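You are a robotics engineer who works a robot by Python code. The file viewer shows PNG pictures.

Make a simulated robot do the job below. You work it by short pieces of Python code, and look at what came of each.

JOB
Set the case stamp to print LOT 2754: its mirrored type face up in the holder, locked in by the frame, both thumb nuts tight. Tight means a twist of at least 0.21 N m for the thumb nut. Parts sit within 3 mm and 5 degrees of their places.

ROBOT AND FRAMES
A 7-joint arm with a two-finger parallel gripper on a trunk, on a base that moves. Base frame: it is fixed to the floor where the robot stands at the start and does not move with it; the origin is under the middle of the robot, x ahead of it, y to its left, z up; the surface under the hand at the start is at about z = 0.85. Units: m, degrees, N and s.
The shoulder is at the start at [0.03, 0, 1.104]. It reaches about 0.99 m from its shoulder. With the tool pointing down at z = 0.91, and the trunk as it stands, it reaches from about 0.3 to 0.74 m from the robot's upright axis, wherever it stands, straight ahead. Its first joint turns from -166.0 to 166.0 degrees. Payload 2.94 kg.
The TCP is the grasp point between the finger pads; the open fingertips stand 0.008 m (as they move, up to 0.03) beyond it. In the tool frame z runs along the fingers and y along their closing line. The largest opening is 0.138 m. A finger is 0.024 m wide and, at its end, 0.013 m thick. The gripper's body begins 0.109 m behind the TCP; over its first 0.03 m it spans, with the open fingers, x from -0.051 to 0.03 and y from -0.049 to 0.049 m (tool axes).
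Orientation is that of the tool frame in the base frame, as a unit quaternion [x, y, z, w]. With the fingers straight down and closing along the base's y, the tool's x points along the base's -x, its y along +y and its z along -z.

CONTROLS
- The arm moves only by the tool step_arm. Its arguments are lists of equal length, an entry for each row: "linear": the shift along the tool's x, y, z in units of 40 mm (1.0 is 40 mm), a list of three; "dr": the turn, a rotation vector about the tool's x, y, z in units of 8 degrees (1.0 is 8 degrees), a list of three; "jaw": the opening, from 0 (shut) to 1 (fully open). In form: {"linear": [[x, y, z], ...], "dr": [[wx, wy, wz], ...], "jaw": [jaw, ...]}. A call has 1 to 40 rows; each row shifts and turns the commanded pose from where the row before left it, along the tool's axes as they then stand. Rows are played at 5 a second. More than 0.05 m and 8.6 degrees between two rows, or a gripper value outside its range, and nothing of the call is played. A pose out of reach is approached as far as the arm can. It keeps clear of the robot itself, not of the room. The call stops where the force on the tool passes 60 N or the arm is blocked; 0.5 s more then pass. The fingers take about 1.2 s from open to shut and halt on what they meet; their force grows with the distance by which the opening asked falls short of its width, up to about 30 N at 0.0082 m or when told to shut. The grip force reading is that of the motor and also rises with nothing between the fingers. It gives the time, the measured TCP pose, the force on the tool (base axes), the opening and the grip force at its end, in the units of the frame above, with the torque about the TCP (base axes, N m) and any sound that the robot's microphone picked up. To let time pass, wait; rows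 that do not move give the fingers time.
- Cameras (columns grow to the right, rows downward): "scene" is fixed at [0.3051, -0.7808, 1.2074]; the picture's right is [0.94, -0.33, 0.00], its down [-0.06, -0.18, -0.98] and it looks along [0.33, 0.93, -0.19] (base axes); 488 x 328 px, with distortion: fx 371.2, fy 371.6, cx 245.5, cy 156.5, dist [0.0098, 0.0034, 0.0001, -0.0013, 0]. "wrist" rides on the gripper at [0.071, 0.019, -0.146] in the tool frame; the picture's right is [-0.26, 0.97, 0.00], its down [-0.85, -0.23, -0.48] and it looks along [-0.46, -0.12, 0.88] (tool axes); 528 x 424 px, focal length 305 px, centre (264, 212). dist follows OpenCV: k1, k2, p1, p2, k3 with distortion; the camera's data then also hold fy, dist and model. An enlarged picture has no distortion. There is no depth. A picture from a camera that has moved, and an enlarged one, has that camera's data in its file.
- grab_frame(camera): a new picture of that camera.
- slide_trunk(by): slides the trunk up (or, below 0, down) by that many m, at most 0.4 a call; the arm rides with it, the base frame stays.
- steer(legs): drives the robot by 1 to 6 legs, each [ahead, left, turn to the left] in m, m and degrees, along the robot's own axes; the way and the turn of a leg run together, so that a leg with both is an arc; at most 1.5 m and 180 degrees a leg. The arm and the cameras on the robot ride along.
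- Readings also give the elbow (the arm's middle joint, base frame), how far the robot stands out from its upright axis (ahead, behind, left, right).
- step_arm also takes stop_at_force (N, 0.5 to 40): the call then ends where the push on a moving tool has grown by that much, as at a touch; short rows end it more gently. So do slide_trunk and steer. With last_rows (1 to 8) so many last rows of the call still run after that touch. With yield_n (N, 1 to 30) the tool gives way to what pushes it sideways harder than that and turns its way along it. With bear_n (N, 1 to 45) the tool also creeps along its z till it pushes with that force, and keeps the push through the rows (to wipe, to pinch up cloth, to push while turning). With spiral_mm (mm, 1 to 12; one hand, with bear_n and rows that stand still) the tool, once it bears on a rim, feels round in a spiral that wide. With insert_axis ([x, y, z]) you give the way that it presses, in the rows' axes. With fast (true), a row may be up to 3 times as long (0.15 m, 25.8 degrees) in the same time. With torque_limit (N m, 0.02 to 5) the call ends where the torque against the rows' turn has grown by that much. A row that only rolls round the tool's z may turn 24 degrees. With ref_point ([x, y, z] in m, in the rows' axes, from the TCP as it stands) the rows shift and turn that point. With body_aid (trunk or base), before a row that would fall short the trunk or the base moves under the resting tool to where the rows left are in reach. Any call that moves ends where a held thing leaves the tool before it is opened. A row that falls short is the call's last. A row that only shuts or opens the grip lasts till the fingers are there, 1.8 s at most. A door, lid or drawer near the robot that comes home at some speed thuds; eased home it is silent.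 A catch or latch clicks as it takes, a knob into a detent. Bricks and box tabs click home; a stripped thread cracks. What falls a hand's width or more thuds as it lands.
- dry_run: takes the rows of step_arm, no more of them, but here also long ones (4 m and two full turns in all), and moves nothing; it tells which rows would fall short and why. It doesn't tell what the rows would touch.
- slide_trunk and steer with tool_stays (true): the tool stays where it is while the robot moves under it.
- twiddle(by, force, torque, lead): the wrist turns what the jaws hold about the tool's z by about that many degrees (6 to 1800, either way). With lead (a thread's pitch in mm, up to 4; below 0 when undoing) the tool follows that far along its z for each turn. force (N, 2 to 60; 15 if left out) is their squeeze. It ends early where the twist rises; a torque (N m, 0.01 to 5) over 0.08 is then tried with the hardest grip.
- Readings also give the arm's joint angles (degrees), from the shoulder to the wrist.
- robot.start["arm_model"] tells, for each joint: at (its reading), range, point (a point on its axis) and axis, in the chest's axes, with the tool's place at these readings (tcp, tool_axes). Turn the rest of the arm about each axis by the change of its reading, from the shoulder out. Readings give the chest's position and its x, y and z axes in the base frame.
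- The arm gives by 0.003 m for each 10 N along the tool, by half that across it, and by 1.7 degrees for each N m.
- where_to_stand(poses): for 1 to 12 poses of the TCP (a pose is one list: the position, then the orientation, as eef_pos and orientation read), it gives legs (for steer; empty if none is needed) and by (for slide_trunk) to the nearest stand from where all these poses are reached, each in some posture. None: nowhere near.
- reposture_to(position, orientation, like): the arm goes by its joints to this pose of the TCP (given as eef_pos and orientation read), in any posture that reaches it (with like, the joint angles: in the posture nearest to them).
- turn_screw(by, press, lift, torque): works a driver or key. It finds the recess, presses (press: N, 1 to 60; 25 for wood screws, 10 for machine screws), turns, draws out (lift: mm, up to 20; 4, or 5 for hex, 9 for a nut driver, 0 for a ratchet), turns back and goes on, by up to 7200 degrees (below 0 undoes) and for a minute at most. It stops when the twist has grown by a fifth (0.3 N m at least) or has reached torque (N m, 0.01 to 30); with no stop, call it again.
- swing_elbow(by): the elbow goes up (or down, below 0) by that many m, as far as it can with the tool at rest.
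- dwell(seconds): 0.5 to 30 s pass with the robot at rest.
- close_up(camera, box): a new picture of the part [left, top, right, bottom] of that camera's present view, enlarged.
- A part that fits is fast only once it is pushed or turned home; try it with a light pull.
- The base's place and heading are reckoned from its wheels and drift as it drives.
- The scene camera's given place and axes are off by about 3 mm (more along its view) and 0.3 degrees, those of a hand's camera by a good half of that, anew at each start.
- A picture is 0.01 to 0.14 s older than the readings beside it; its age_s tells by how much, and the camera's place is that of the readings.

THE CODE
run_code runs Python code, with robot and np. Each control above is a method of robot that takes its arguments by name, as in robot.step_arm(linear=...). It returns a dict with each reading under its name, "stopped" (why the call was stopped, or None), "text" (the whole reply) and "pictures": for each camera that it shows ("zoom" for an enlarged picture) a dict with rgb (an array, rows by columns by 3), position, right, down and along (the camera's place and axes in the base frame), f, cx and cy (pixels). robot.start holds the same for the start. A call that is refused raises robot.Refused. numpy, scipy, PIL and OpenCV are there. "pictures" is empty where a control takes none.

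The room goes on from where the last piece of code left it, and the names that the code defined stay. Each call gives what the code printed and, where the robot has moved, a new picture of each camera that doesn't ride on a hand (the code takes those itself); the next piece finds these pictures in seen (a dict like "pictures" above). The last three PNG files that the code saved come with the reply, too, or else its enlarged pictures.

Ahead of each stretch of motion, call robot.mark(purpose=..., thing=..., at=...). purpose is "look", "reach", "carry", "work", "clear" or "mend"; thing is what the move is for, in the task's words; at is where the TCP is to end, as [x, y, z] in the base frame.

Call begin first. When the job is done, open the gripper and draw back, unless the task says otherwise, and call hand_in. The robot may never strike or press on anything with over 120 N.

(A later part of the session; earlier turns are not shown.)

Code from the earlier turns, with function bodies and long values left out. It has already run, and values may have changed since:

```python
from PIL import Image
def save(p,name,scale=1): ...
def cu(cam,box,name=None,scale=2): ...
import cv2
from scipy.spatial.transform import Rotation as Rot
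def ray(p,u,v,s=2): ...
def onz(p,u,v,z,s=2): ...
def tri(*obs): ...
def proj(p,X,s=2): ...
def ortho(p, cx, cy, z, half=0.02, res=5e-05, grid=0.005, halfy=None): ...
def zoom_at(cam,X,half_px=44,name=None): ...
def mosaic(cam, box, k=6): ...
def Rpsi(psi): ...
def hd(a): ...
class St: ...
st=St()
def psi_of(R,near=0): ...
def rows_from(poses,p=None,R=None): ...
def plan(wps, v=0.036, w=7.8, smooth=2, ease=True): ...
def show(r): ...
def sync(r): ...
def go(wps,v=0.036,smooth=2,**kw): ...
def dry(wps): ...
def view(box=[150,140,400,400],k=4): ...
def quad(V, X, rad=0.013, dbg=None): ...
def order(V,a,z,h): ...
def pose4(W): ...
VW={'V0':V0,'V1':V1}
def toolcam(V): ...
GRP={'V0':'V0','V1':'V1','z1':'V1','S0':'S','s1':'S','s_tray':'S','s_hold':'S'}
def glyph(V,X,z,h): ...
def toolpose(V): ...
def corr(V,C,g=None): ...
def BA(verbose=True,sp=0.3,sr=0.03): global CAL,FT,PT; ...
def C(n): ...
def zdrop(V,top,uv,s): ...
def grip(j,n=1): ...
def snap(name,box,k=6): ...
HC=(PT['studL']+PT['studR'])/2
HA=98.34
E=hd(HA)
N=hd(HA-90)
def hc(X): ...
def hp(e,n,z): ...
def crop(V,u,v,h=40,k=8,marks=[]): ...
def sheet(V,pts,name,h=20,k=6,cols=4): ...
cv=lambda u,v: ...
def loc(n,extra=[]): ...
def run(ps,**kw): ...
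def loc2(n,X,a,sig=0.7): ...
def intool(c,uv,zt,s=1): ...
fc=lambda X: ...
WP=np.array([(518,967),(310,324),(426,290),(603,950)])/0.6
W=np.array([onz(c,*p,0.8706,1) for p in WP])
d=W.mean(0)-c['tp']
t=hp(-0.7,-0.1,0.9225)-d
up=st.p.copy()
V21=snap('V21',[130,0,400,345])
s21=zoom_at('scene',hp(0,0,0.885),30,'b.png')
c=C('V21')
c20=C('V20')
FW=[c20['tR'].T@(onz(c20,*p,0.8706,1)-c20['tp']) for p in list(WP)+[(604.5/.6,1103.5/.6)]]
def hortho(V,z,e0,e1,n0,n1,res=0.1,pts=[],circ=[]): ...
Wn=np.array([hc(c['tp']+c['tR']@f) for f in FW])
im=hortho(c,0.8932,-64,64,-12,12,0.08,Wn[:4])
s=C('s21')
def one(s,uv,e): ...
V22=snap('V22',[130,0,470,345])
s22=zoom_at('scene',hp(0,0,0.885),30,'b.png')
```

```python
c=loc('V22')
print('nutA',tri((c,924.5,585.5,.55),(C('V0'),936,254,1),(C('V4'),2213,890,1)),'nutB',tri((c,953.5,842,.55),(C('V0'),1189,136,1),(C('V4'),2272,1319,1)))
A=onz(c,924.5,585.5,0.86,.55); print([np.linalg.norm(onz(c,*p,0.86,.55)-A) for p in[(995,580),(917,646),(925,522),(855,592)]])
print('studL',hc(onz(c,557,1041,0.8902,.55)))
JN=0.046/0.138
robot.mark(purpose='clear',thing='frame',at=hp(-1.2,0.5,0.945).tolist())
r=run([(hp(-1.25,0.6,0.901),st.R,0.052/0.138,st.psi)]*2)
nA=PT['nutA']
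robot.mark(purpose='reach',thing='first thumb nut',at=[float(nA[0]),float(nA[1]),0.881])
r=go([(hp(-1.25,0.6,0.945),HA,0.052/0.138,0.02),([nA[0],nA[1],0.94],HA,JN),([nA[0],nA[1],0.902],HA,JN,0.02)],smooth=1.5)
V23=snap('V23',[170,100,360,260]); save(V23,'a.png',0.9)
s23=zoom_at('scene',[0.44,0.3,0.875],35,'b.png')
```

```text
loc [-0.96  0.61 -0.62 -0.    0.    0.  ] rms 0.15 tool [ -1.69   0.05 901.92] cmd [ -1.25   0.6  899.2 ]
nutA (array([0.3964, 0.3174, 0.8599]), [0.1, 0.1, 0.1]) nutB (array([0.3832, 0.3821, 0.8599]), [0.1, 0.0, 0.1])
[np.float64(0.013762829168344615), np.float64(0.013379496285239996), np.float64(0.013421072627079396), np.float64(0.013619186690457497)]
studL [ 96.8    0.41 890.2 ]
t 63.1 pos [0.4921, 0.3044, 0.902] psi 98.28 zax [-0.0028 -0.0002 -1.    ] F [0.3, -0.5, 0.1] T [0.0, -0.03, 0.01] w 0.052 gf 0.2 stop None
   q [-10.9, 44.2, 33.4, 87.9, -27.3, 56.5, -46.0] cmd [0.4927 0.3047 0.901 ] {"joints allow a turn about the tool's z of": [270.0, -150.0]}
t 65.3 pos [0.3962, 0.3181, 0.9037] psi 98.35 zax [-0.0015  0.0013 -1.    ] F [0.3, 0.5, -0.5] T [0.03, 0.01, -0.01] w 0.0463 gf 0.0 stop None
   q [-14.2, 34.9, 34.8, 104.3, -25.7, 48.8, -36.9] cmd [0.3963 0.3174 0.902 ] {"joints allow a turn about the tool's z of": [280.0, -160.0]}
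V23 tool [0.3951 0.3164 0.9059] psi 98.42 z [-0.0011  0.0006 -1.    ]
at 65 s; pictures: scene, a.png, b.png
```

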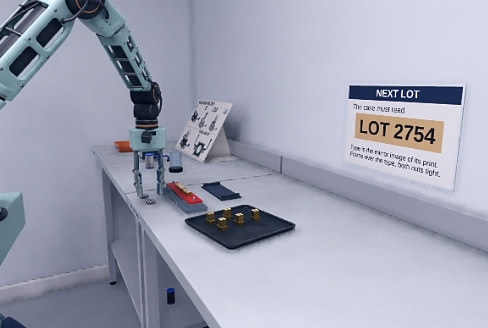

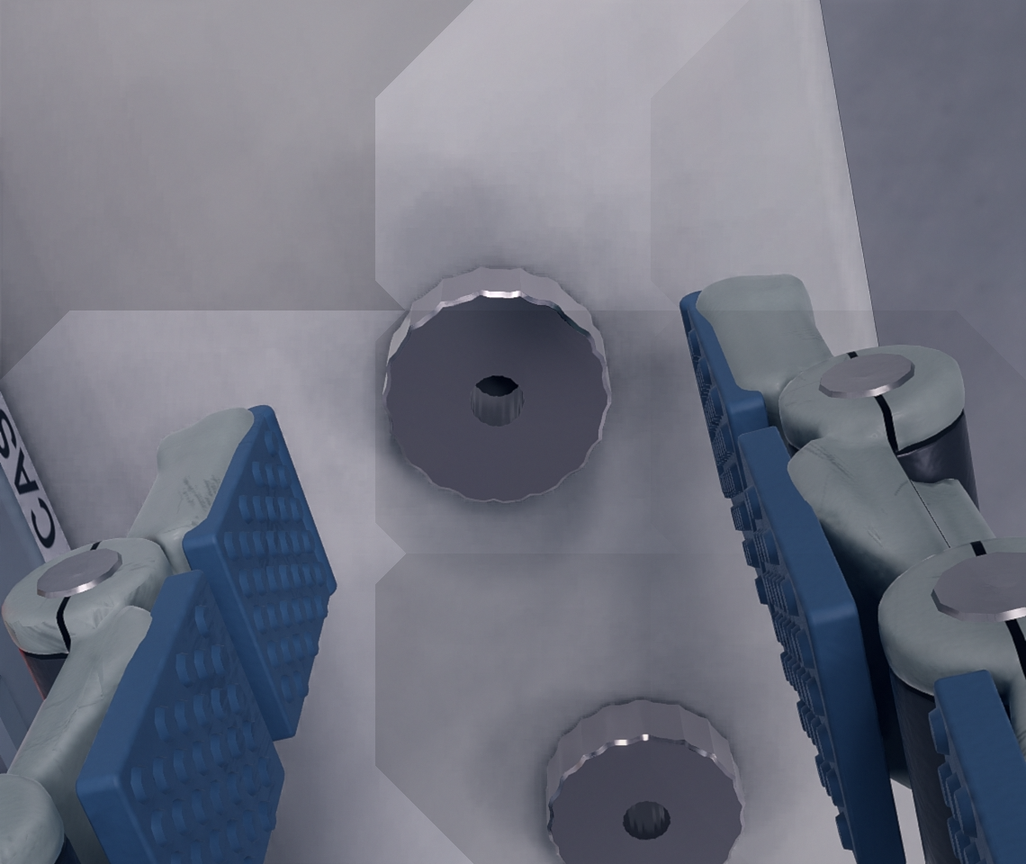

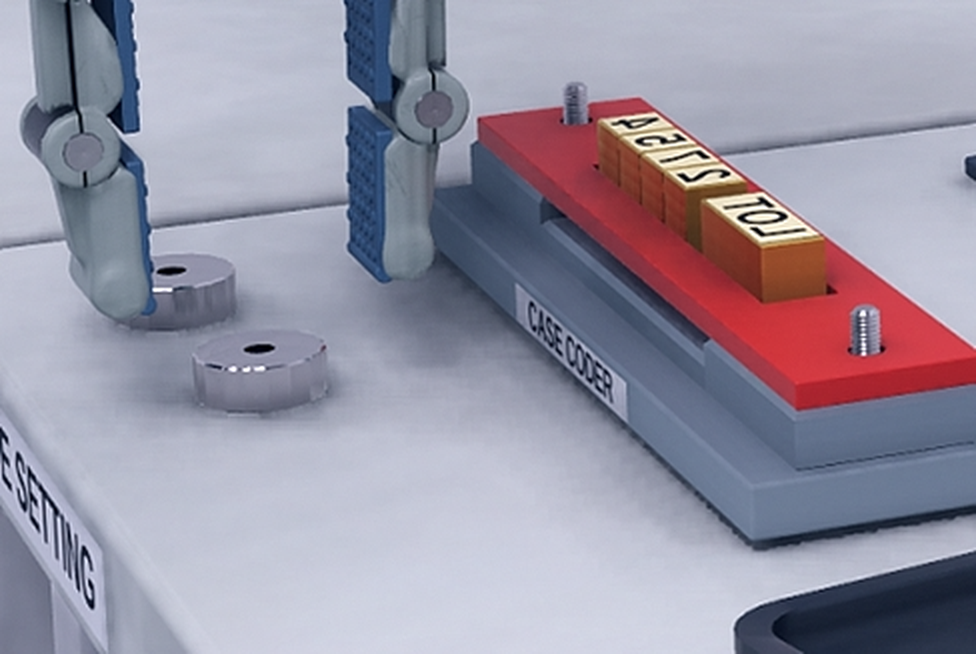

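```python
c=loc2('V23',[PT['nutA'],PT['nutB']],np.array([(497,400.5),(646.5,820.5)])/.9)
print(c['tp'],'shift',PT['nutA']-c['tp'])
VW['s23']=s23;GRP['s23']='S'; s=C('s23')
print(tri((c,270,406,.9),(s,385,283)),tri((c,337,587,.9),(s,347,247)),tri((c,680,299,.9),(s,153,313)))
nb=PT['nutA']+0.0138*(s['position']-PT['nutA'])*[1,1,0]/np.linalg.norm((s['position']-PT['nutA'])[:2])
print(zdrop(s,nb,(260,369),2),zdrop(s,nb,(261,412),2))
```

```text
loc [ 0.48  0.79 -1.66 -0.05 -0.01 -0.02] rms 0.75 tool [ 25.25 -93.66 904.28] cmd [ 25.34 -92.98 902.  ]
[0.3956 0.3172 0.9043] shift [ 0.0007  0.0002 -0.0444]
(array([0.4217, 0.3094, 0.8744]), [0.6, 0.6]) (array([0.417 , 0.332 , 0.8766]), [0.1, 0.1]) (array([0.3737, 0.3023, 0.8748]), [0.4, 0.4])
[0.3948 0.3037 0.8598] [0.3946 0.3037 0.8502]
at 65 s; pictures: none, as the robot has not moved
```

```python
g=st.p+np.array([0.0007,0.0002,0]); g[2]=0.8795
r=go([([g[0],g[1],0.892],HA,JN,0.01),(g,HA,JN,0.008)],smooth=1)
r=grip(0.0)
V24=snap('V24',[190,120,340,250]); save(V24,'a.png')
s24=zoom_at('scene',[0.40,0.31,0.865],20,'b.png')
```

```text
t 66.3 pos [0.3967, 0.3176, 0.8815] psi 98.35 zax [-0.0028 -0.0002 -1.    ] F [-0.1, -0.7, -0.4] T [-0.01, 0.01, -0.03] w 0.0463 gf 0.0 stop None
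   q [-15.3, 37.3, 33.3, 104.8, -27.4, 46.1, -35.7] cmd [0.397  0.3176 0.8795] {"joints allow a turn about the tool's z of": [280.0, -160.0]}
t 67.1 pos [0.3967, 0.3177, 0.8817] psi 98.35 zax [-0.0015  0.0013 -1.    ] F [-0.1, 0.7, 0.4] T [0.0, 0.0, -0.01] w 0.0273 gf 30.2 stop None
   q [-15.3, 37.3, 33.3, 104.8, -27.4, 46.1, -35.7] cmd [0.397  0.3176 0.8795] {'mean force': [-0.29, 0.3, -0.04], "joints allow a turn about the tool's z of": [280.0, -160.0]}
V24 tool [0.3961 0.3176 0.8808] psi 98.29 z [-0.0019  0.0014 -1.    ]
at 67 s; pictures: scene, a.png, b.png
```

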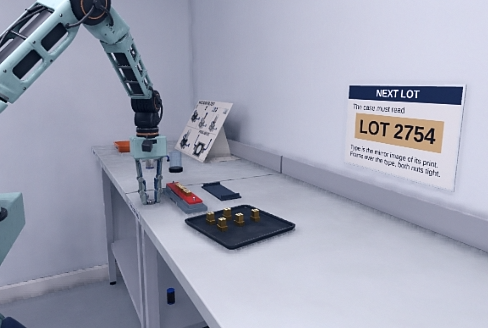

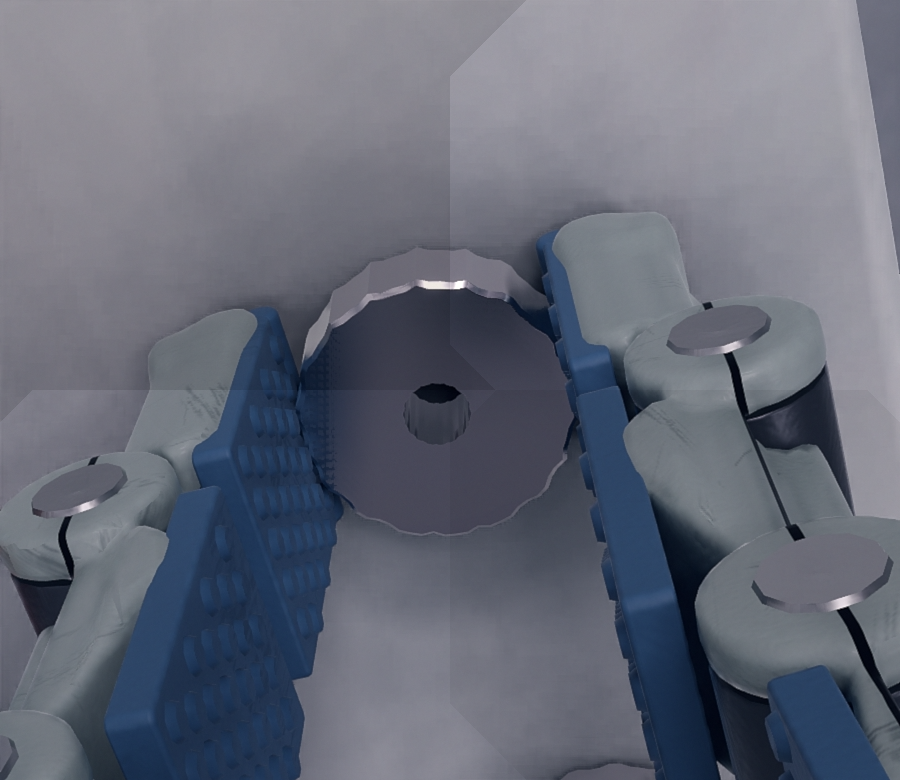

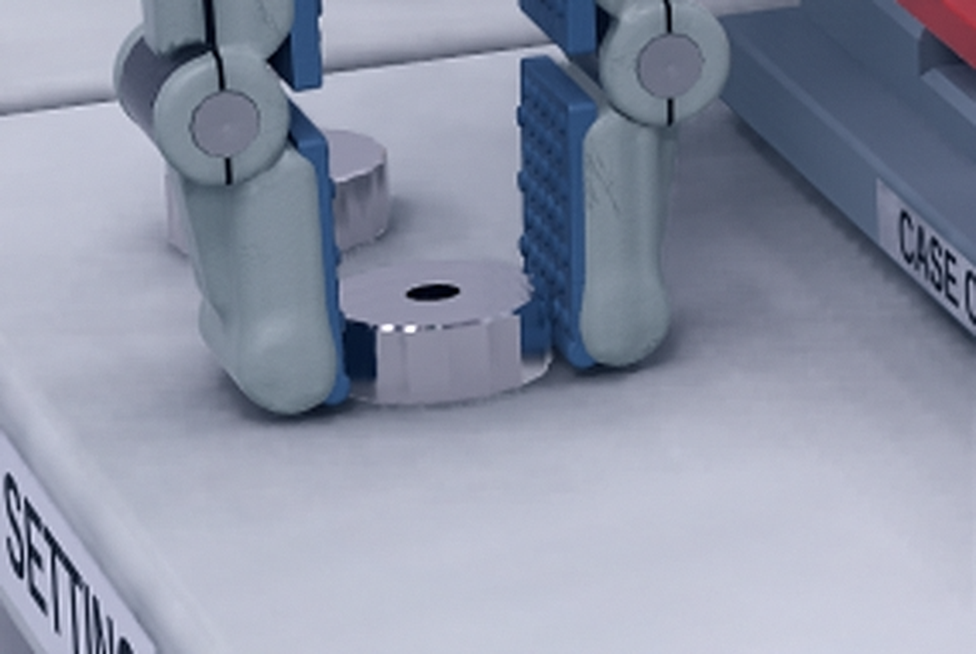

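```python
c=C('V24'); X=onz(c,437,413.5,0.8599,1); print('nut in tool',c['tR'].T@(X-c['tp'])*1000)
sR=PT['studR']
robot.mark(purpose='carry',thing='first thumb nut',at=[float(sR[0]),float(sR[1]),0.920])
up=st.p.copy(); up[2]=0.935
r=go([(up,HA,0,0.02),([sR[0],sR[1],0.948],HA,0,0.03),([sR[0],sR[1],0.925],HA,0,0.01)],smooth=1.5)
V25=snap('V25',[150,100,380,345]); save(V25,'a.png',0.8)
s25=zoom_at('scene',sR,20,'b.png')
```

```text
nut in tool [-0.3379 -0.1386 20.8845]
t 70.0 pos [0.506, 0.2091, 0.9263] psi 98.35 zax [-0.0013 -0.0015 -1.    ] F [-1.0, 0.0, -0.1] T [-0.01, -0.01, 0.01] w 0.0273 gf 29.9 stop None
   q [1.6, 37.5, 35.0, 95.5, -25.1, 55.1, -55.8] cmd [0.5061 0.2084 0.925 ] {"joints allow a turn about the tool's z of": [290.0, -140.0]}
V25 tool [0.5053 0.208  0.9251] psi 98.34 z [-0.0018  0.0011 -1.    ]
at 70 s; pictures: scene, a.png, b.png
```

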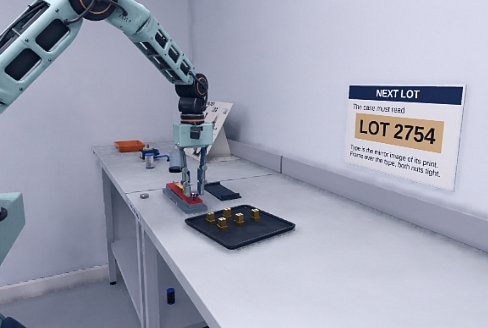

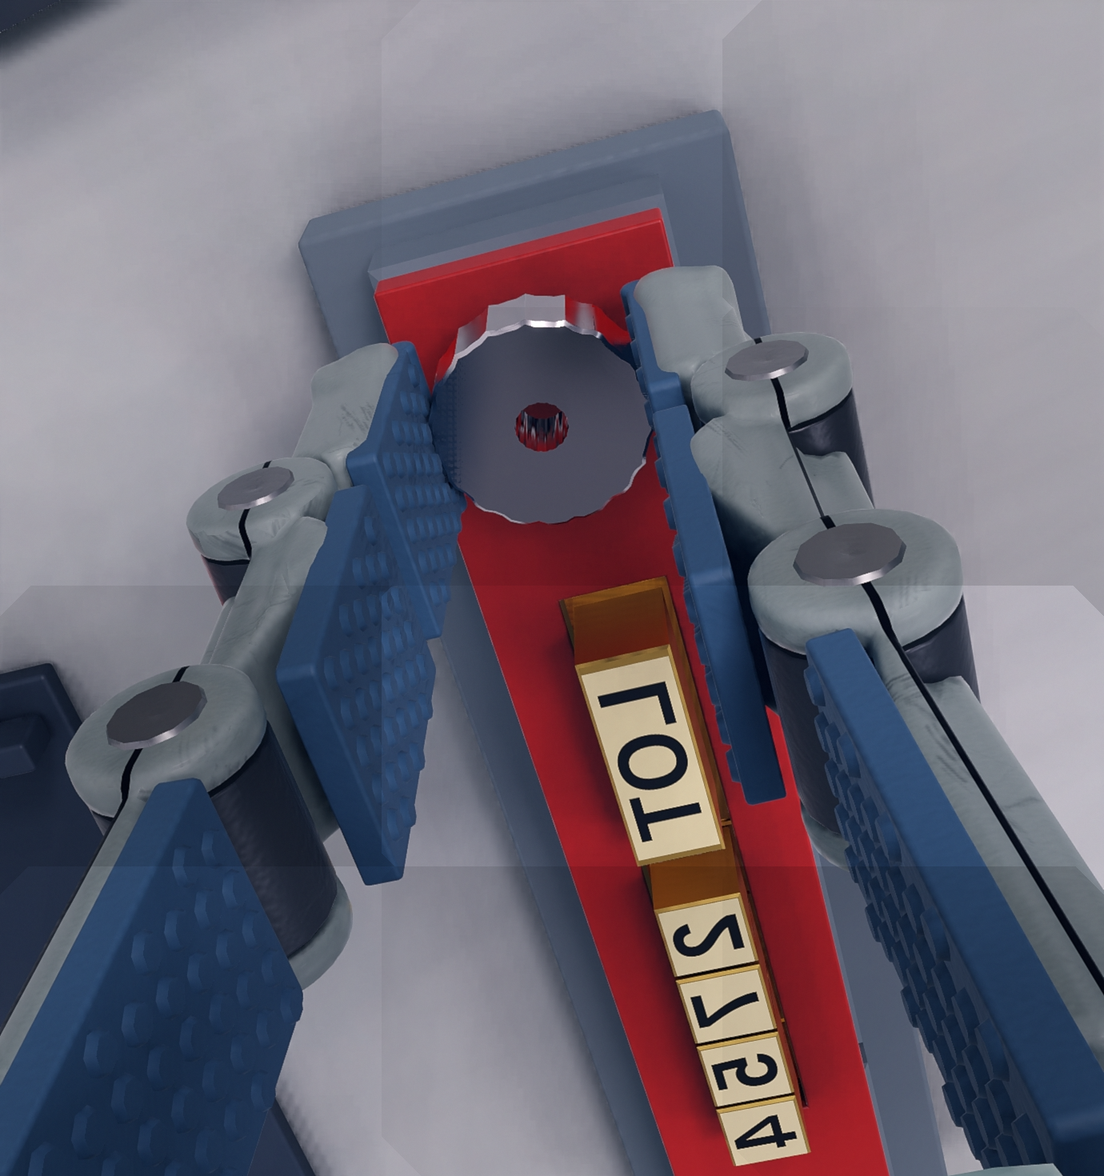

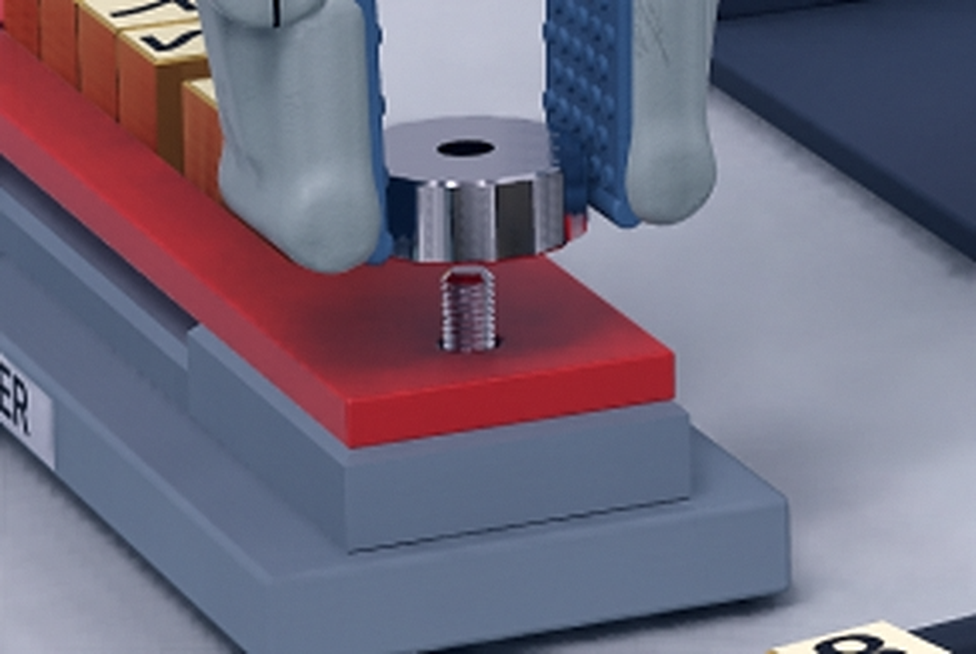

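```python
c=loc('V25')
t=intool(c,(542,426.5),0.0209,.8); print(t*1000,'nut',hc(c['tp']+c['tR']@t),'stud',hc(PT['studR']))
print('frame end',[hc(onz(c,*p,0.8818,.8)) for p in[(374,295),(663,221)]])
VW['s25']=s25;GRP['s25']='S'; s=C('s25')
print(one(s,(466,148),-98.3),one(s,(467,272),-98.3),one(s,(470,346),-98.3))
c22=C('V22'); print('frame in V22',[hc(onz(c22,*p,0.8818,.55)) for p in[(483,1070),(652,1037),(285,297),(391,266)]], hc(onz(c22,251,15,0.8902,.55)))
```

```text
loc [ 1.09  0.07  0.73  0.02 -0.   -0.01] rms 0.32 tool [-98.83   0.16 925.8 ] cmd [-98.39  -0.1  925.  ]
[-0.3184 -0.0821 20.9   ] nut [-98.48   0.21 904.9 ] stud [-98.39  -0.1  890.24]
frame end [array([-113.11,   19.73,  881.8 ]), array([-112.78,  -20.1 ,  881.8 ])]
[-98.3    0.2  905.11] [-98.3   -0.03 890.13] [-98.3    0.13 881.11]
frame in V22 [array([110.57,  20.1 , 881.8 ]), array([110.35, -19.63, 881.8 ]), array([-60.52,   8.23, 881.8 ]), array([-60.44,  -8.69, 881.8 ])] [-94.5   -0.38 890.2 ]
at 70 s; pictures: none, as the robot has not moved
```

```python
r=go([(hp(-98.3,-0.3,0.922),HA,0,0.002),(hp(-98.3,-0.3,0.917),HA,0,0.001)],smooth=0.3,stop_at_force=3)
V26=snap('V26',[150,100,380,345]); c=loc('V26'); Image.fromarray(V26['rgb'][200:900,350:1050]).save('a.png')
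s26=zoom_at('scene',sR,20,'b.png')
```

```text
row fraction 1.2433097166199278
t 72.2 pos [0.5061, 0.2069, 0.9168] psi 98.35 zax [-0.0015  0.0013 -1.    ] F [-0.1, -0.4, -0.7] T [-0.01, 0.0, -0.03] w 0.0273 gf 29.6 stop stopped in row 7: the force on the tool changed by as much as was asked; the commanded pose now lies on the row's line, as far along as the tool got
   q [1.3, 38.2, 34.5, 95.9, -25.6, 54.0, -55.5] cmd [0.5059 0.2085 0.917 ] {"joints allow a turn about the tool's z of": [290.0, -140.0], 'stopped in row 7': "the force on the tool changed by as much as was asked; the commanded pose now lies on the row's line, as far along as the tool got"}
V26 tool [0.5063 0.2065 0.9166] psi 98.30 z [-0.0027  0.0009 -1.    ]
loc [-0.2   1.46  0.51 -0.   -0.01  0.04] rms 0.35 tool [-98.83  -0.12 917.15] cmd [-98.3  -0.3 917. ]
at 72 s; pictures: scene, a.png, b.png
```

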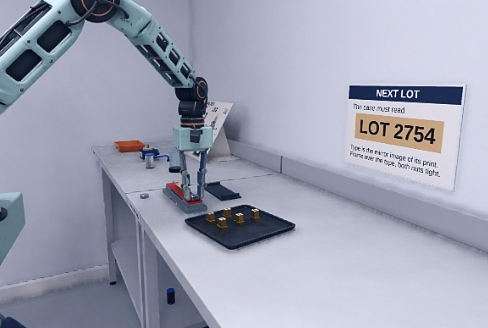

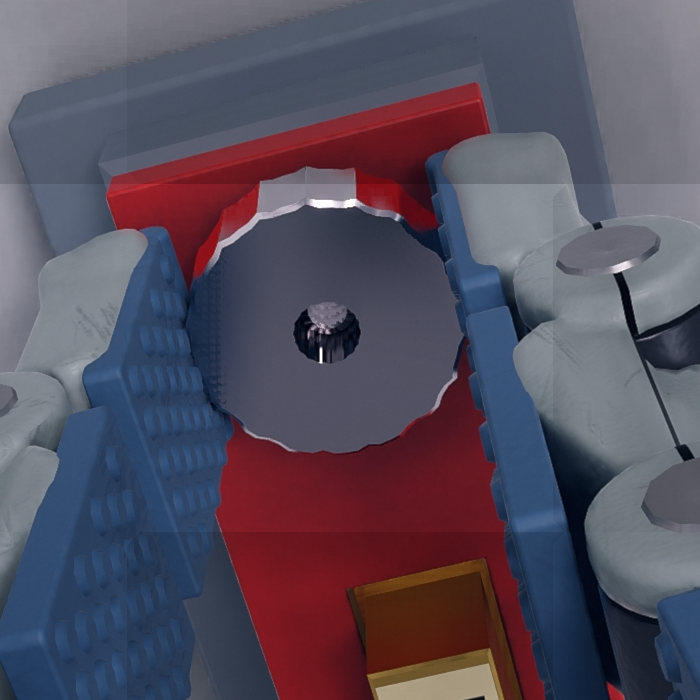

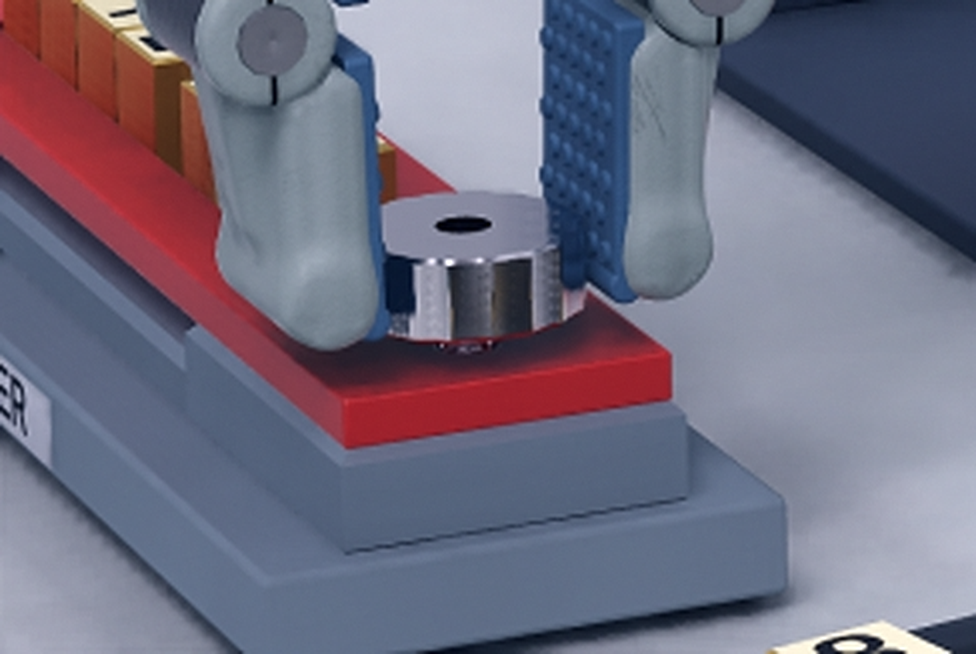

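```python
robot.mark(purpose='work',thing='first thumb nut',at=hp(-98.3,-0.3,0.913).tolist())
r=robot.twiddle(by=540,force=15,torque=0.3,lead=1.0); st.r=r; print(r['text'])
s27=zoom_at('scene',sR,20,'b.png')
z=cu('wrist',[190,120,350,250],'a.png')
```

```text
t: 90.2
eef_pos: [0.5053, 0.2086, 0.915]
orientation: [0.657, 0.754, -0.004, -0.003]
ft_force: [0.0, 0.3, -0.9]
mean force: [-0.34, 0.21, 0.01]
ft_torque: [0.01, 0.02, 0.02]
grip_width: 0.0412
gripper_force: 0.1
joint angles: [-36.5, 35.3, -17.5, 95.1, 12.8, 52.2, 96.1]
elbow: [0.2234, 0.1326, 1.3806]
trunk travel left (down, up): [-0.325, 0.129]
robot x, y, heading: [0.0003, 0.0039, -0.1]
stands out: [0.559, 0.283, 0.308, 0.283]
chest position: [0.0002, -0.0005, 1.1045]
chest axes: [[1.0, 0.0, 0.0], [0.0, 1.0, 0.0], [0.0, 0.0, 1.0]]
fingers rolled: 540.0
strokes: 4
at 90 s; pictures: scene, b.png, a.png
```

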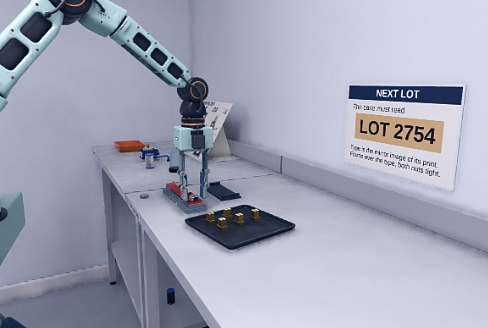

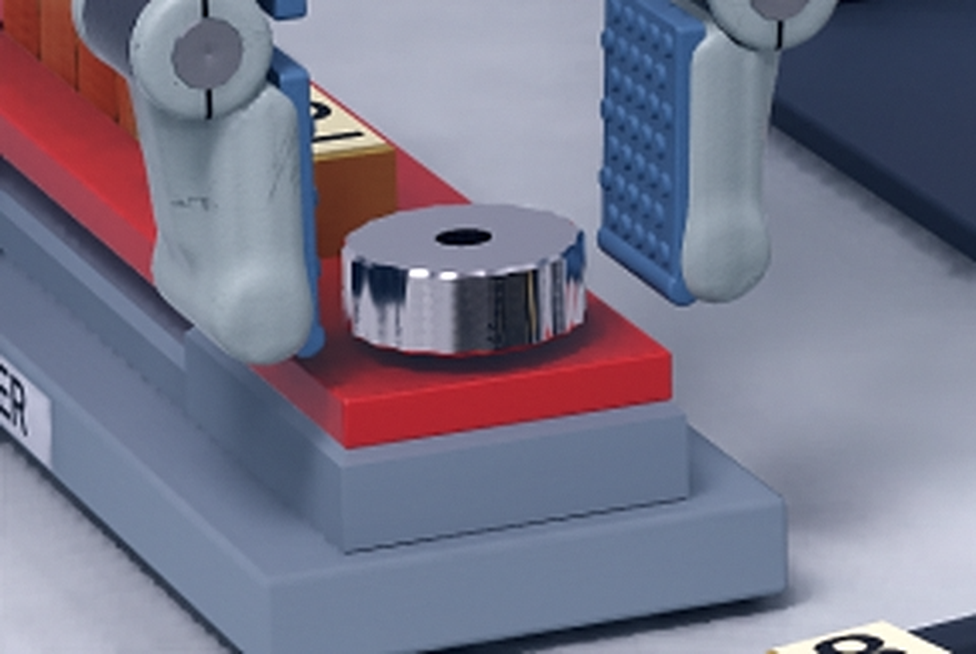

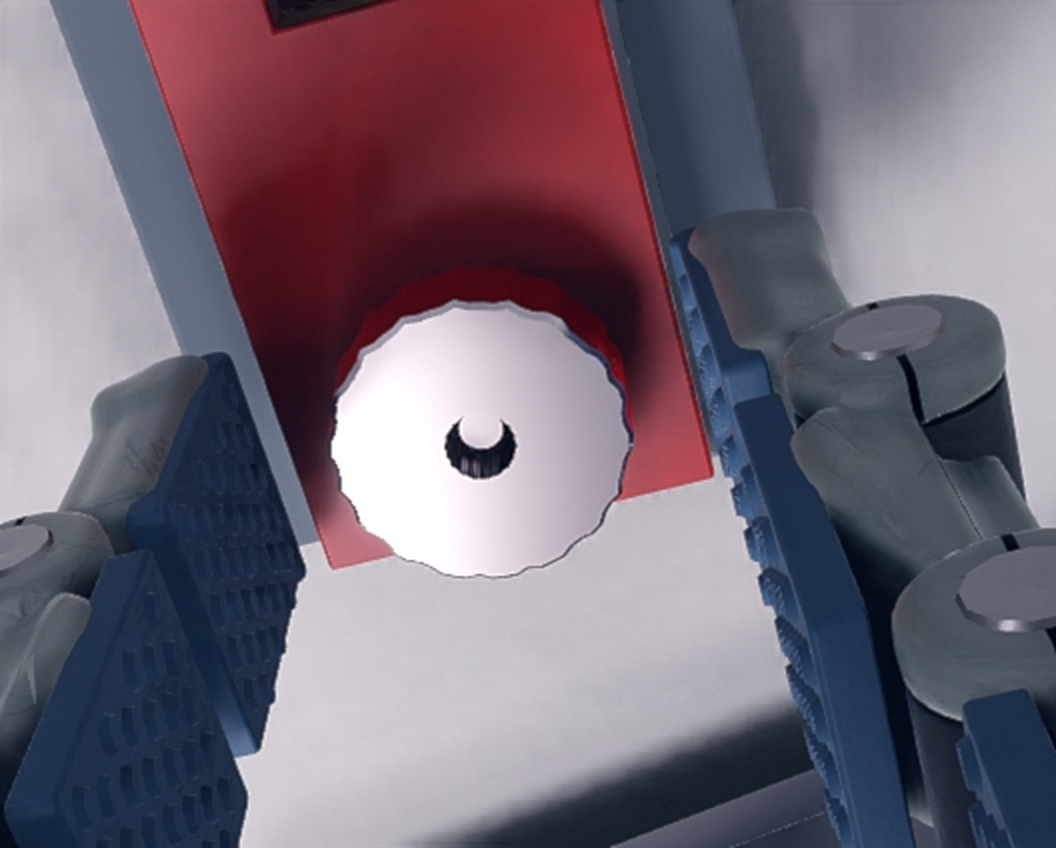

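```python
for p in (s25,s26,s27): print(p['f'],p['cx'],p['cy'],p['position'])
def shift(a,b,box):
    l,t,r_,bb=box; A=cv2.cvtColor(np.asarray(a['rgb']).astype(np.uint8),cv2.COLOR_RGB2GRAY)[t:bb,l:r_].astype(np.float32); B=cv2.cvtColor(np.asarray(b['rgb']).astype(np.uint8),cv2.COLOR_RGB2GRAY)[t:bb,l:r_].astype(np.float32)
    return cv2.findTransformECC(A,B,np.eye(2,3,dtype=np.float32),cv2.MOTION_TRANSLATION)[1][:,2]
print('holder',shift(s25,s26,(340,215,420,310)),shift(s26,s27,(340,215,420,310)),'rest',shift(s25,s26,(410,50,488,150)),shift(s26,s27,(410,50,488,150)))
s28=zoom_at('scene',hp(0,0,0.885),30,'b.png'); print(s28['cx'],s22['cx'],'far',shift(s22,s28,(55,110,95,175)),'near',shift(s22,s28,(400,250,450,320)))
```

```text
4496.7 855.3 -356.2 [ 0.3051 -0.7808  1.2074]
4496.7 855.3 -356.2 [ 0.3051 -0.7808  1.2074]
4496.7 855.3 -356.2 [ 0.3051 -0.7808  1.2074]
holder [-1.6385  0.31  ] [0.796  0.0754] rest [0.2988 0.1416] [-0.9377 -0.085 ]
743.9 743.9 far [-0.0057 -0.1124] near [-0.9029 -0.2228]
at 90 s; pictures: b.png
```

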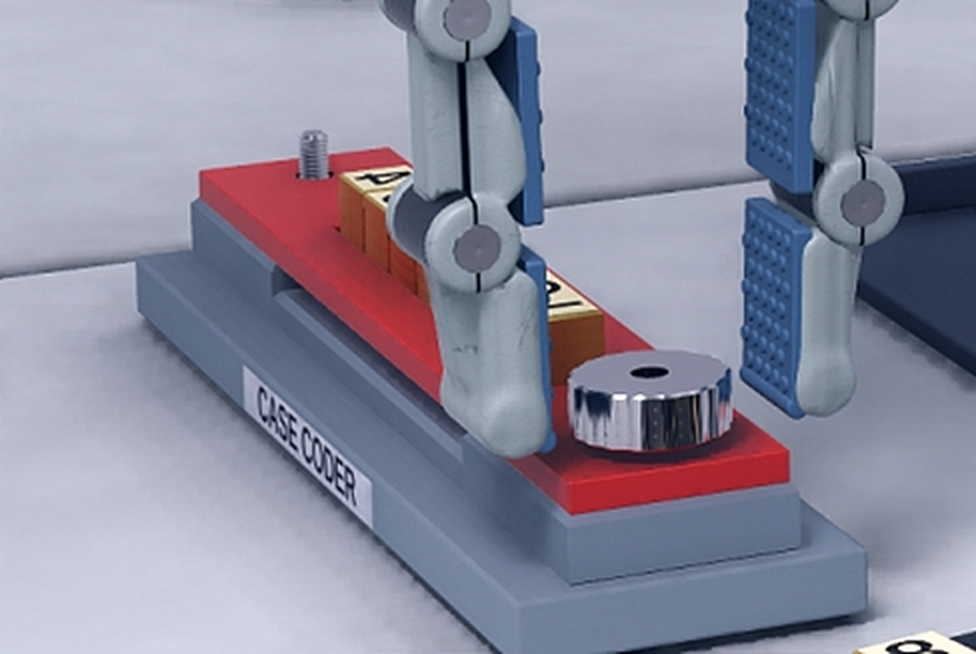

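```python
r=robot.twiddle(by=1440,force=15,torque=0.07,lead=1.0); st.r=r; print(r['text'])
s29=zoom_at('scene',sR,20,'a.png')
s28=zoom_at('scene',hp(0,0,0.885),30,'b.png'); print('far',shift(s22,s28,(55,110,95,175)),'near',shift(s22,s28,(400,250,450,320)))
```

```text
t: 129.2
eef_pos: [0.506, 0.2091, 0.9148]
orientation: [0.226, 0.974, -0.01, -0.008]
ft_force: [0.3, -0.1, 0.3]
mean force: [0.15, -0.06, -0.05]
ft_torque: [-0.02, -0.01, 0.01]
grip_width: 0.0412
gripper_force: 0.0
joint angles: [-28.1, 34.9, -5.7, 94.4, 3.6, 52.1, 47.3]
elbow: [0.2368, 0.1058, 1.379]
trunk travel left (down, up): [-0.325, 0.129]
robot x, y, heading: [0.0003, 0.0039, -0.1]
stands out: [0.562, 0.283, 0.284, 0.283]
chest position: [0.0002, -0.0005, 1.1045]
chest axes: [[1.0, 0.0, 0.0], [0.0, 1.0, 0.0], [0.0, 0.0, 1.0]]
fingers rolled: 890.0
strokes: 8
stopped: the twist at the wrist rose to the torque asked for
far [-0.0589 -0.0111] near [-0.6986 -0.0991]
at 129 s; pictures: scene, a.png, b.png
```

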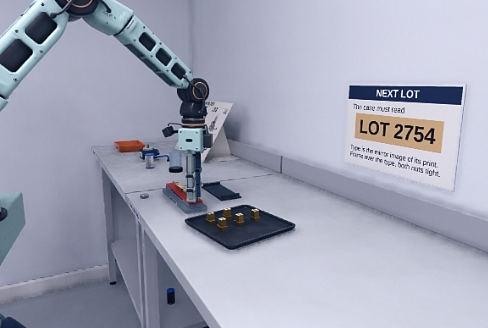

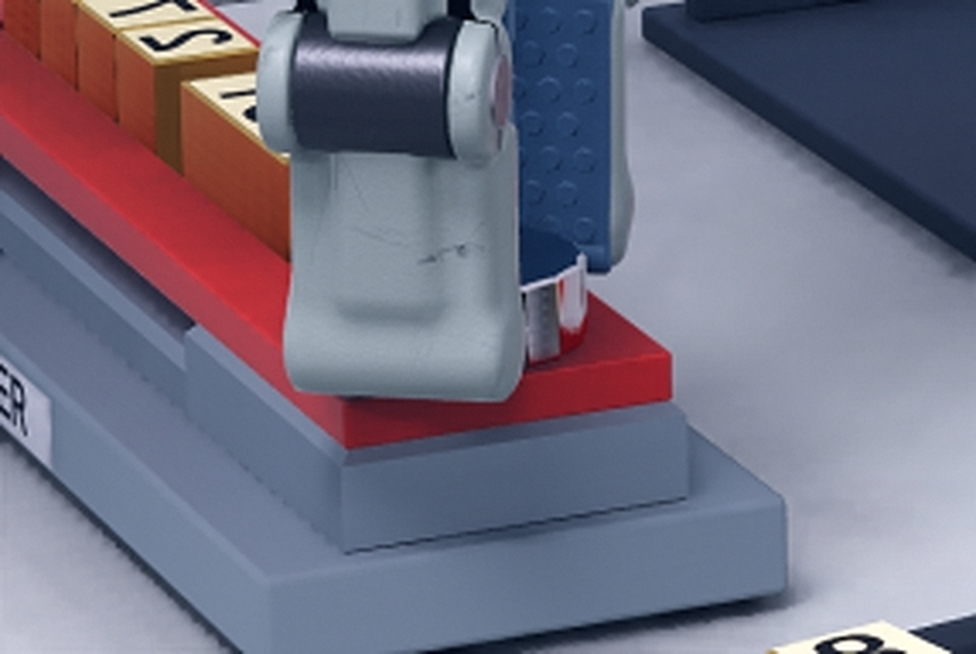

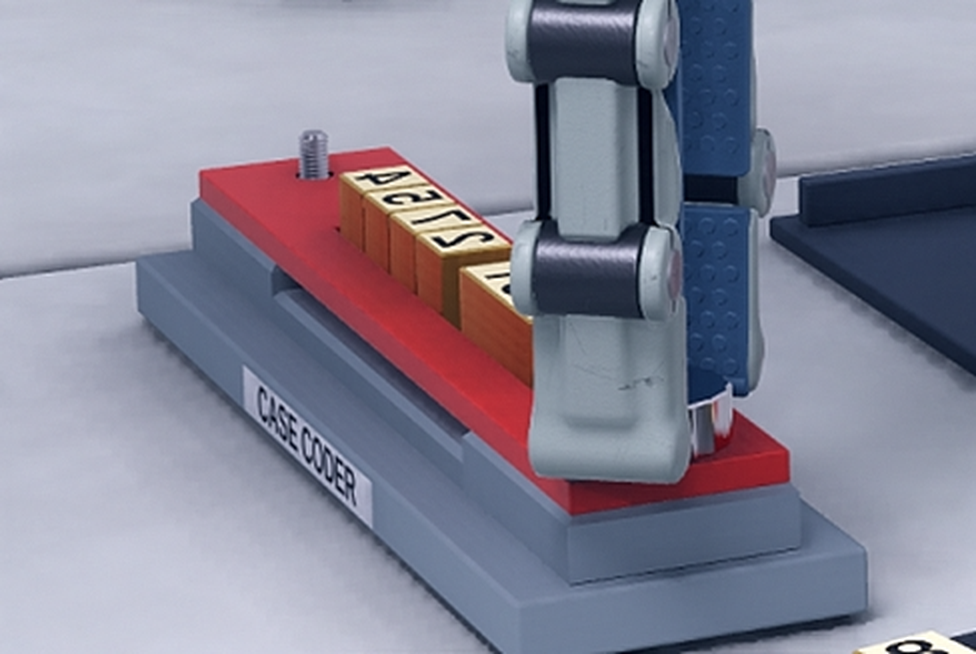

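```python
st.psi=-26; sync(r); st.jaw=0.0412/0.138; show(r)
V27=snap('V27',[170,100,480,280]); save(V27,'a.png',0.6)
VW['s29']=s29;GRP['s29']='S'; s=C('s29')
c=loc('V27')
```

```text
t 129.2 pos [0.506, 0.2091, 0.9148] psi -26.12 zax [-0.0201 -0.0159 -0.9997] F [0.3, -0.1, 0.3] T [-0.02, -0.01, 0.01] w 0.0412 gf 0.0 stop the twist at the wrist rose to the torque asked for
   q [-28.1, 34.9, -5.7, 94.4, 3.6, 52.1, 47.3] cmd [0.506  0.2091 0.9148] {'mean force': [0.15, -0.06, -0.05], 'fingers rolled': 890.0, 'strokes': 8}
V27 tool [0.5065 0.2084 0.9131] psi -26.10 z [-0.0161 -0.0168 -0.9997]
loc [-41.9  -21.31 166.67   3.08  -0.58   3.81] rms 111.2 tool [-113.53  -44.24 1079.73] cmd [-97.73  -0.09 914.8 ]
at 129 s; pictures: a.png
```

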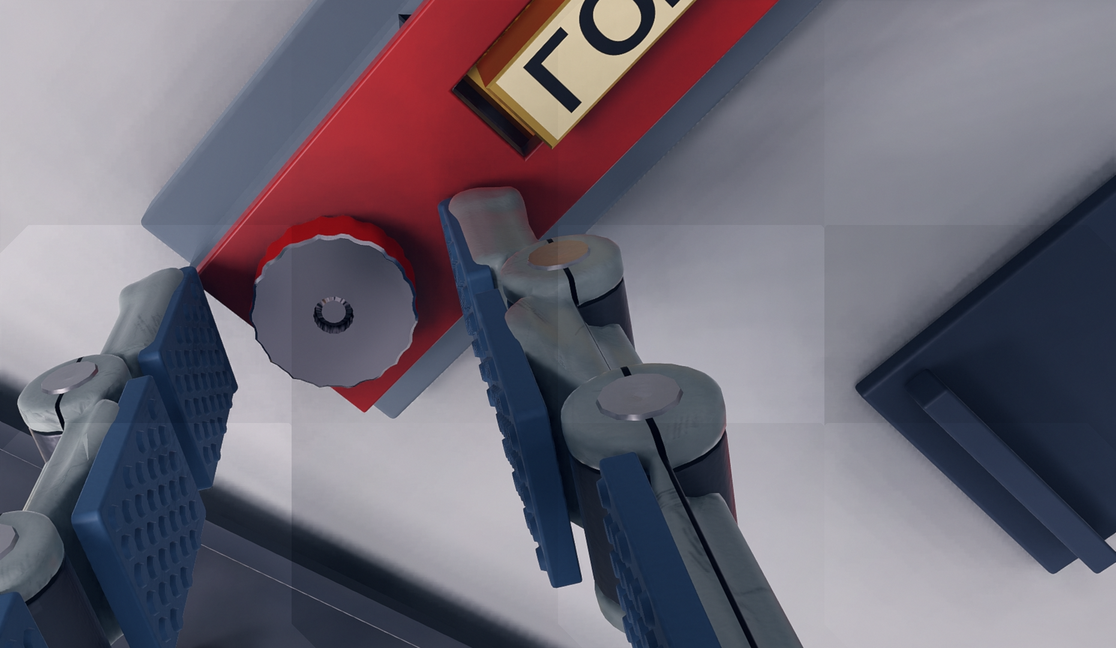

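```python
CAL['V27']=np.zeros(6); c=C('V27')
X=onz(c,333.5/.6,315/.6,0.892,1); print('nut in tool',c['tR'].T@(X-c['tp'])*1000, hc(X),hc(c['tp']))
st.p=c['tp'].copy(); st.R=Rot.from_matrix(c['tR']); st.psi=-26.1
tp=np.array([X[0],X[1],st.p[2]])
r=run([(tp,Rpsi(st.psi),0.034/0.138,st.psi),(tp,Rpsi(st.psi),0,st.psi)])
def turn(deg,step,lim,still=0,**kw):
    n=int(round(deg/step))
    r=robot.step_arm(linear=[[0,0,step/360*0.001/0.04]]*n+[[0,0,0]]*still,dr=[[0,0,step/8]]*n+[[0,0,0]]*still,jaw=[0]*(n+still),torque_limit=lim,**kw)
    sync(r); show(r); return r
r=turn(10,1,0.28)
s28=zoom_at('scene',hp(0,0,0.885),30,'b.png'); print('far',shift(s22,s28,(55,110,95,175)),'near',shift(s22,s28,(400,250,450,320)))
```

```text
nut in tool [ 0.4952 -0.031  21.0745] [-98.56  -0.5  892.  ] [-98.52   0.31 913.06]
t 129.9 pos [0.5051, 0.2098, 0.9144] psi -26.13 zax [-0.0029 -0.0034 -1.    ] F [-0.5, -0.2, -0.5] T [-0.05, 0.01, 0.02] w 0.0273 gf 30.0 stop None
   q [-27.9, 34.1, -5.5, 95.9, 3.9, 50.5, 46.9] cmd [0.5057 0.2082 0.9131] {"joints allow a turn about the tool's z of": [170.0, -260.0]}
t 134.4 pos [0.5054, 0.2098, 0.9144] psi -35.49 zax [-0.0037 -0.0051 -1.    ] F [-2.0, 0.4, 0.5] T [0.02, 0.07, 0.29] w 0.0273 gf 30.2 stop None
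   q [-29.5, 34.2, -7.7, 95.9, 5.5, 50.5, 55.0] cmd [0.5054 0.2098 0.9144] {"joints allow a turn about the tool's z of": [150.0, -270.0]}
far [-0.0303 -0.0468] near [-0.5759 -0.0554]
at 134 s; pictures: scene, b.png
```

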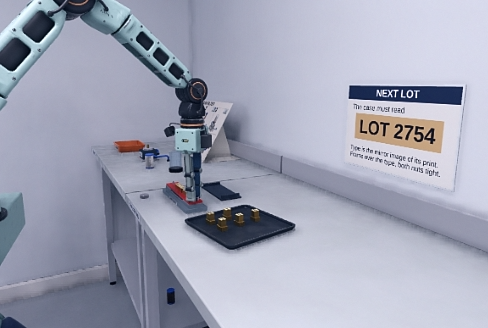

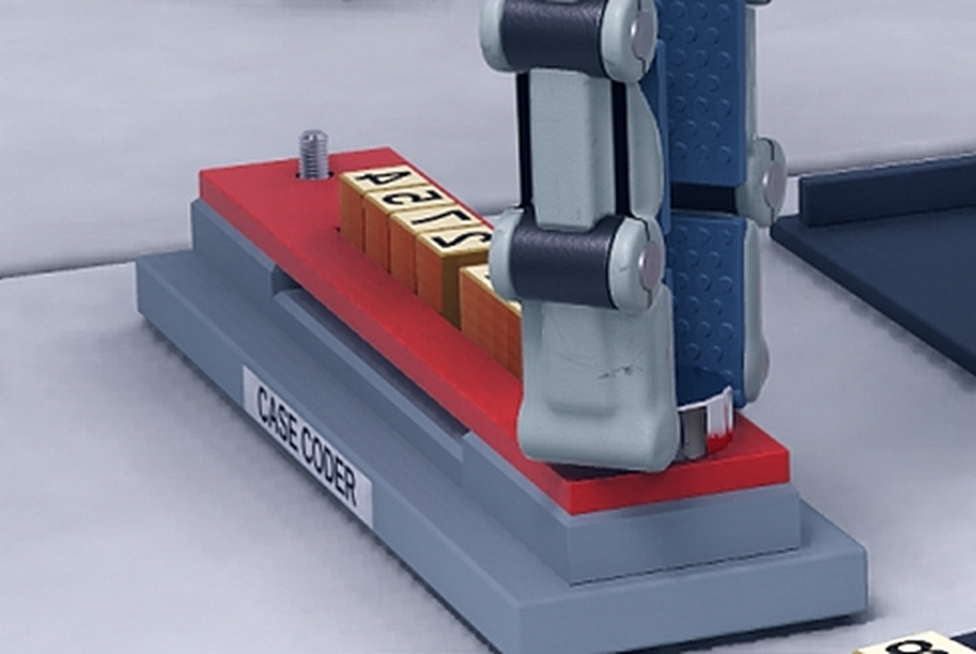

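```python
r=robot.dwell(seconds=0.5); show(r)
V28=snap('V28',[170,100,400,280]); save(V28,'a.png',0.8)
c=C('V28'); c27=C('V27')
def lobes(c,X):
    th=np.radians(np.arange(0,360,0.5)); rr=np.arange(11,16,0.025)/1000
    P=X+np.stack([np.outer(rr,np.cos(th)),np.outer(rr,np.sin(th)),np.zeros((len(rr),len(th)))],-1)
    uv=proj(c,P,1).astype(np.float32)-.5; return cv2.remap(c['rgb'],uv[...,0],uv[...,1],cv2.INTER_CUBIC)
Image.fromarray(np.hstack([ortho(c27,*X,half=0.02,res=0.00007),ortho(c,*X,half=0.02,res=0.00007)])).save('b.png')
```

```text
t 134.9 pos [0.5054, 0.2098, 0.9144] psi -35.75 zax [-0.0031 -0.0032 -1.    ] F [-2.6, 0.6, 0.6] T [0.01, 0.1, 0.22] w 0.0273 gf 29.9 stop None
   q [-29.5, 34.3, -7.7, 95.8, 5.6, 50.5, 55.2] cmd [0.5054 0.2098 0.9144] {'mean force': [-1.99, 0.68, 0.04]}
V28 tool [0.5051 0.2099 0.9145] psi -35.71 z [-0.0015 -0.0015 -1.    ]
at 135 s; pictures: scene, a.png, b.png
```

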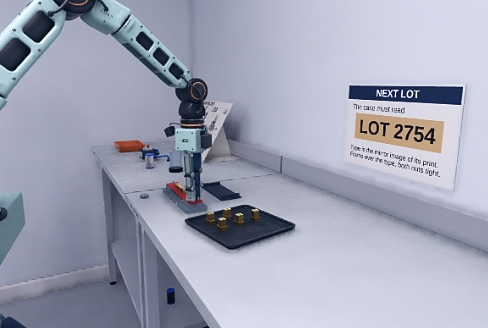

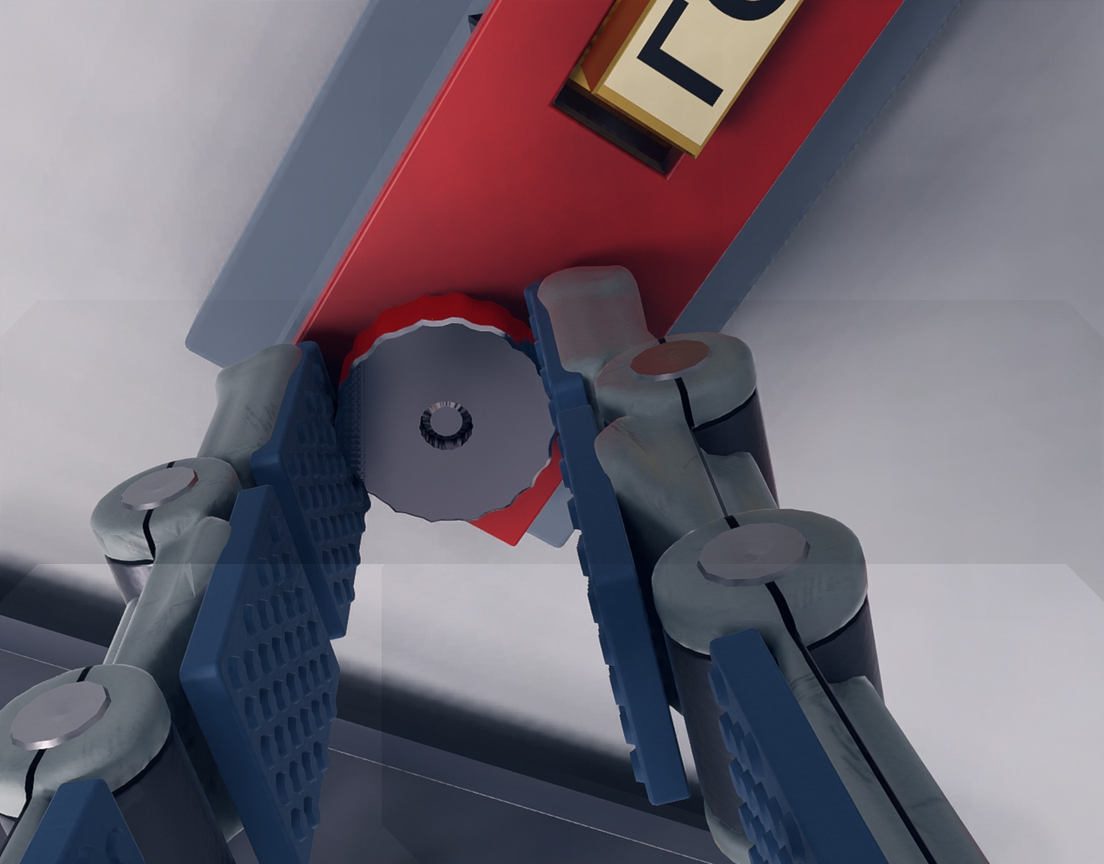

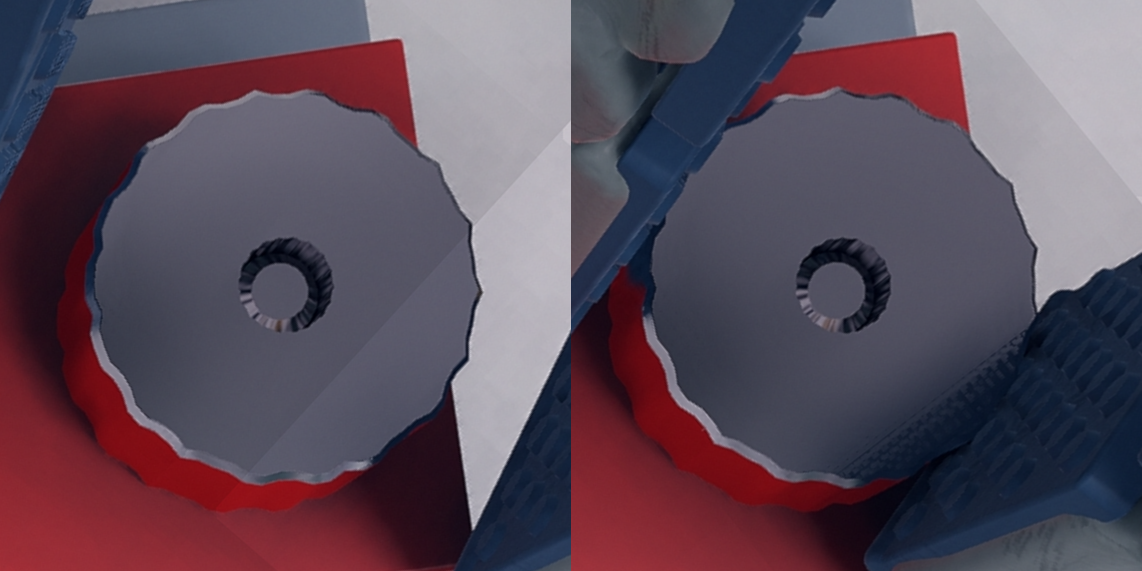

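```python
r=turn(3,1,0.16)
s28=zoom_at('scene',hp(0,0,0.885),30,'b.png'); print('far',shift(s22,s28,(55,110,95,175)),'near',shift(s22,s28,(400,250,450,320)))
r=robot.dwell(seconds=0.5); show(r)
V29=snap('V29',[170,100,400,280]); c=C('V29')
Image.fromarray(np.hstack([ortho(C('V28'),*X,half=0.02,res=0.00007),ortho(c,*X,half=0.02,res=0.00007)])).save('a.png')
```

```text
t 135.9 pos [0.5056, 0.2097, 0.9144] psi -38.79 zax [-0.0026 -0.0012 -1.    ] F [-1.5, 0.7, 0.2] T [0.01, -0.01, 0.34] w 0.0273 gf 30.6 stop None
   q [-29.9, 34.3, -8.4, 95.8, 6.1, 50.5, 57.8] cmd [0.5056 0.2097 0.9144] {"joints allow a turn about the tool's z of": [150.0, -280.0]}
far [-0.0558 -0.0537] near [-0.569  -0.0604]
t 136.4 pos [0.5056, 0.2097, 0.9144] psi -38.90 zax [-0.0026 -0.0012 -1.    ] F [0.1, 0.2, 0.4] T [-0.05, 0.06, 0.31] w 0.0273 gf 30.2 stop None
   q [-30.0, 34.3, -8.4, 95.9, 6.2, 50.5, 57.9] cmd [0.5056 0.2097 0.9144] {'mean force': [-0.05, -0.03, 0.21]}
V29 tool [0.5057 0.2098 0.9124] psi -38.83 z [-0.0019 -0.0004 -1.    ]
at 136 s; pictures: scene, b.png, a.png
```

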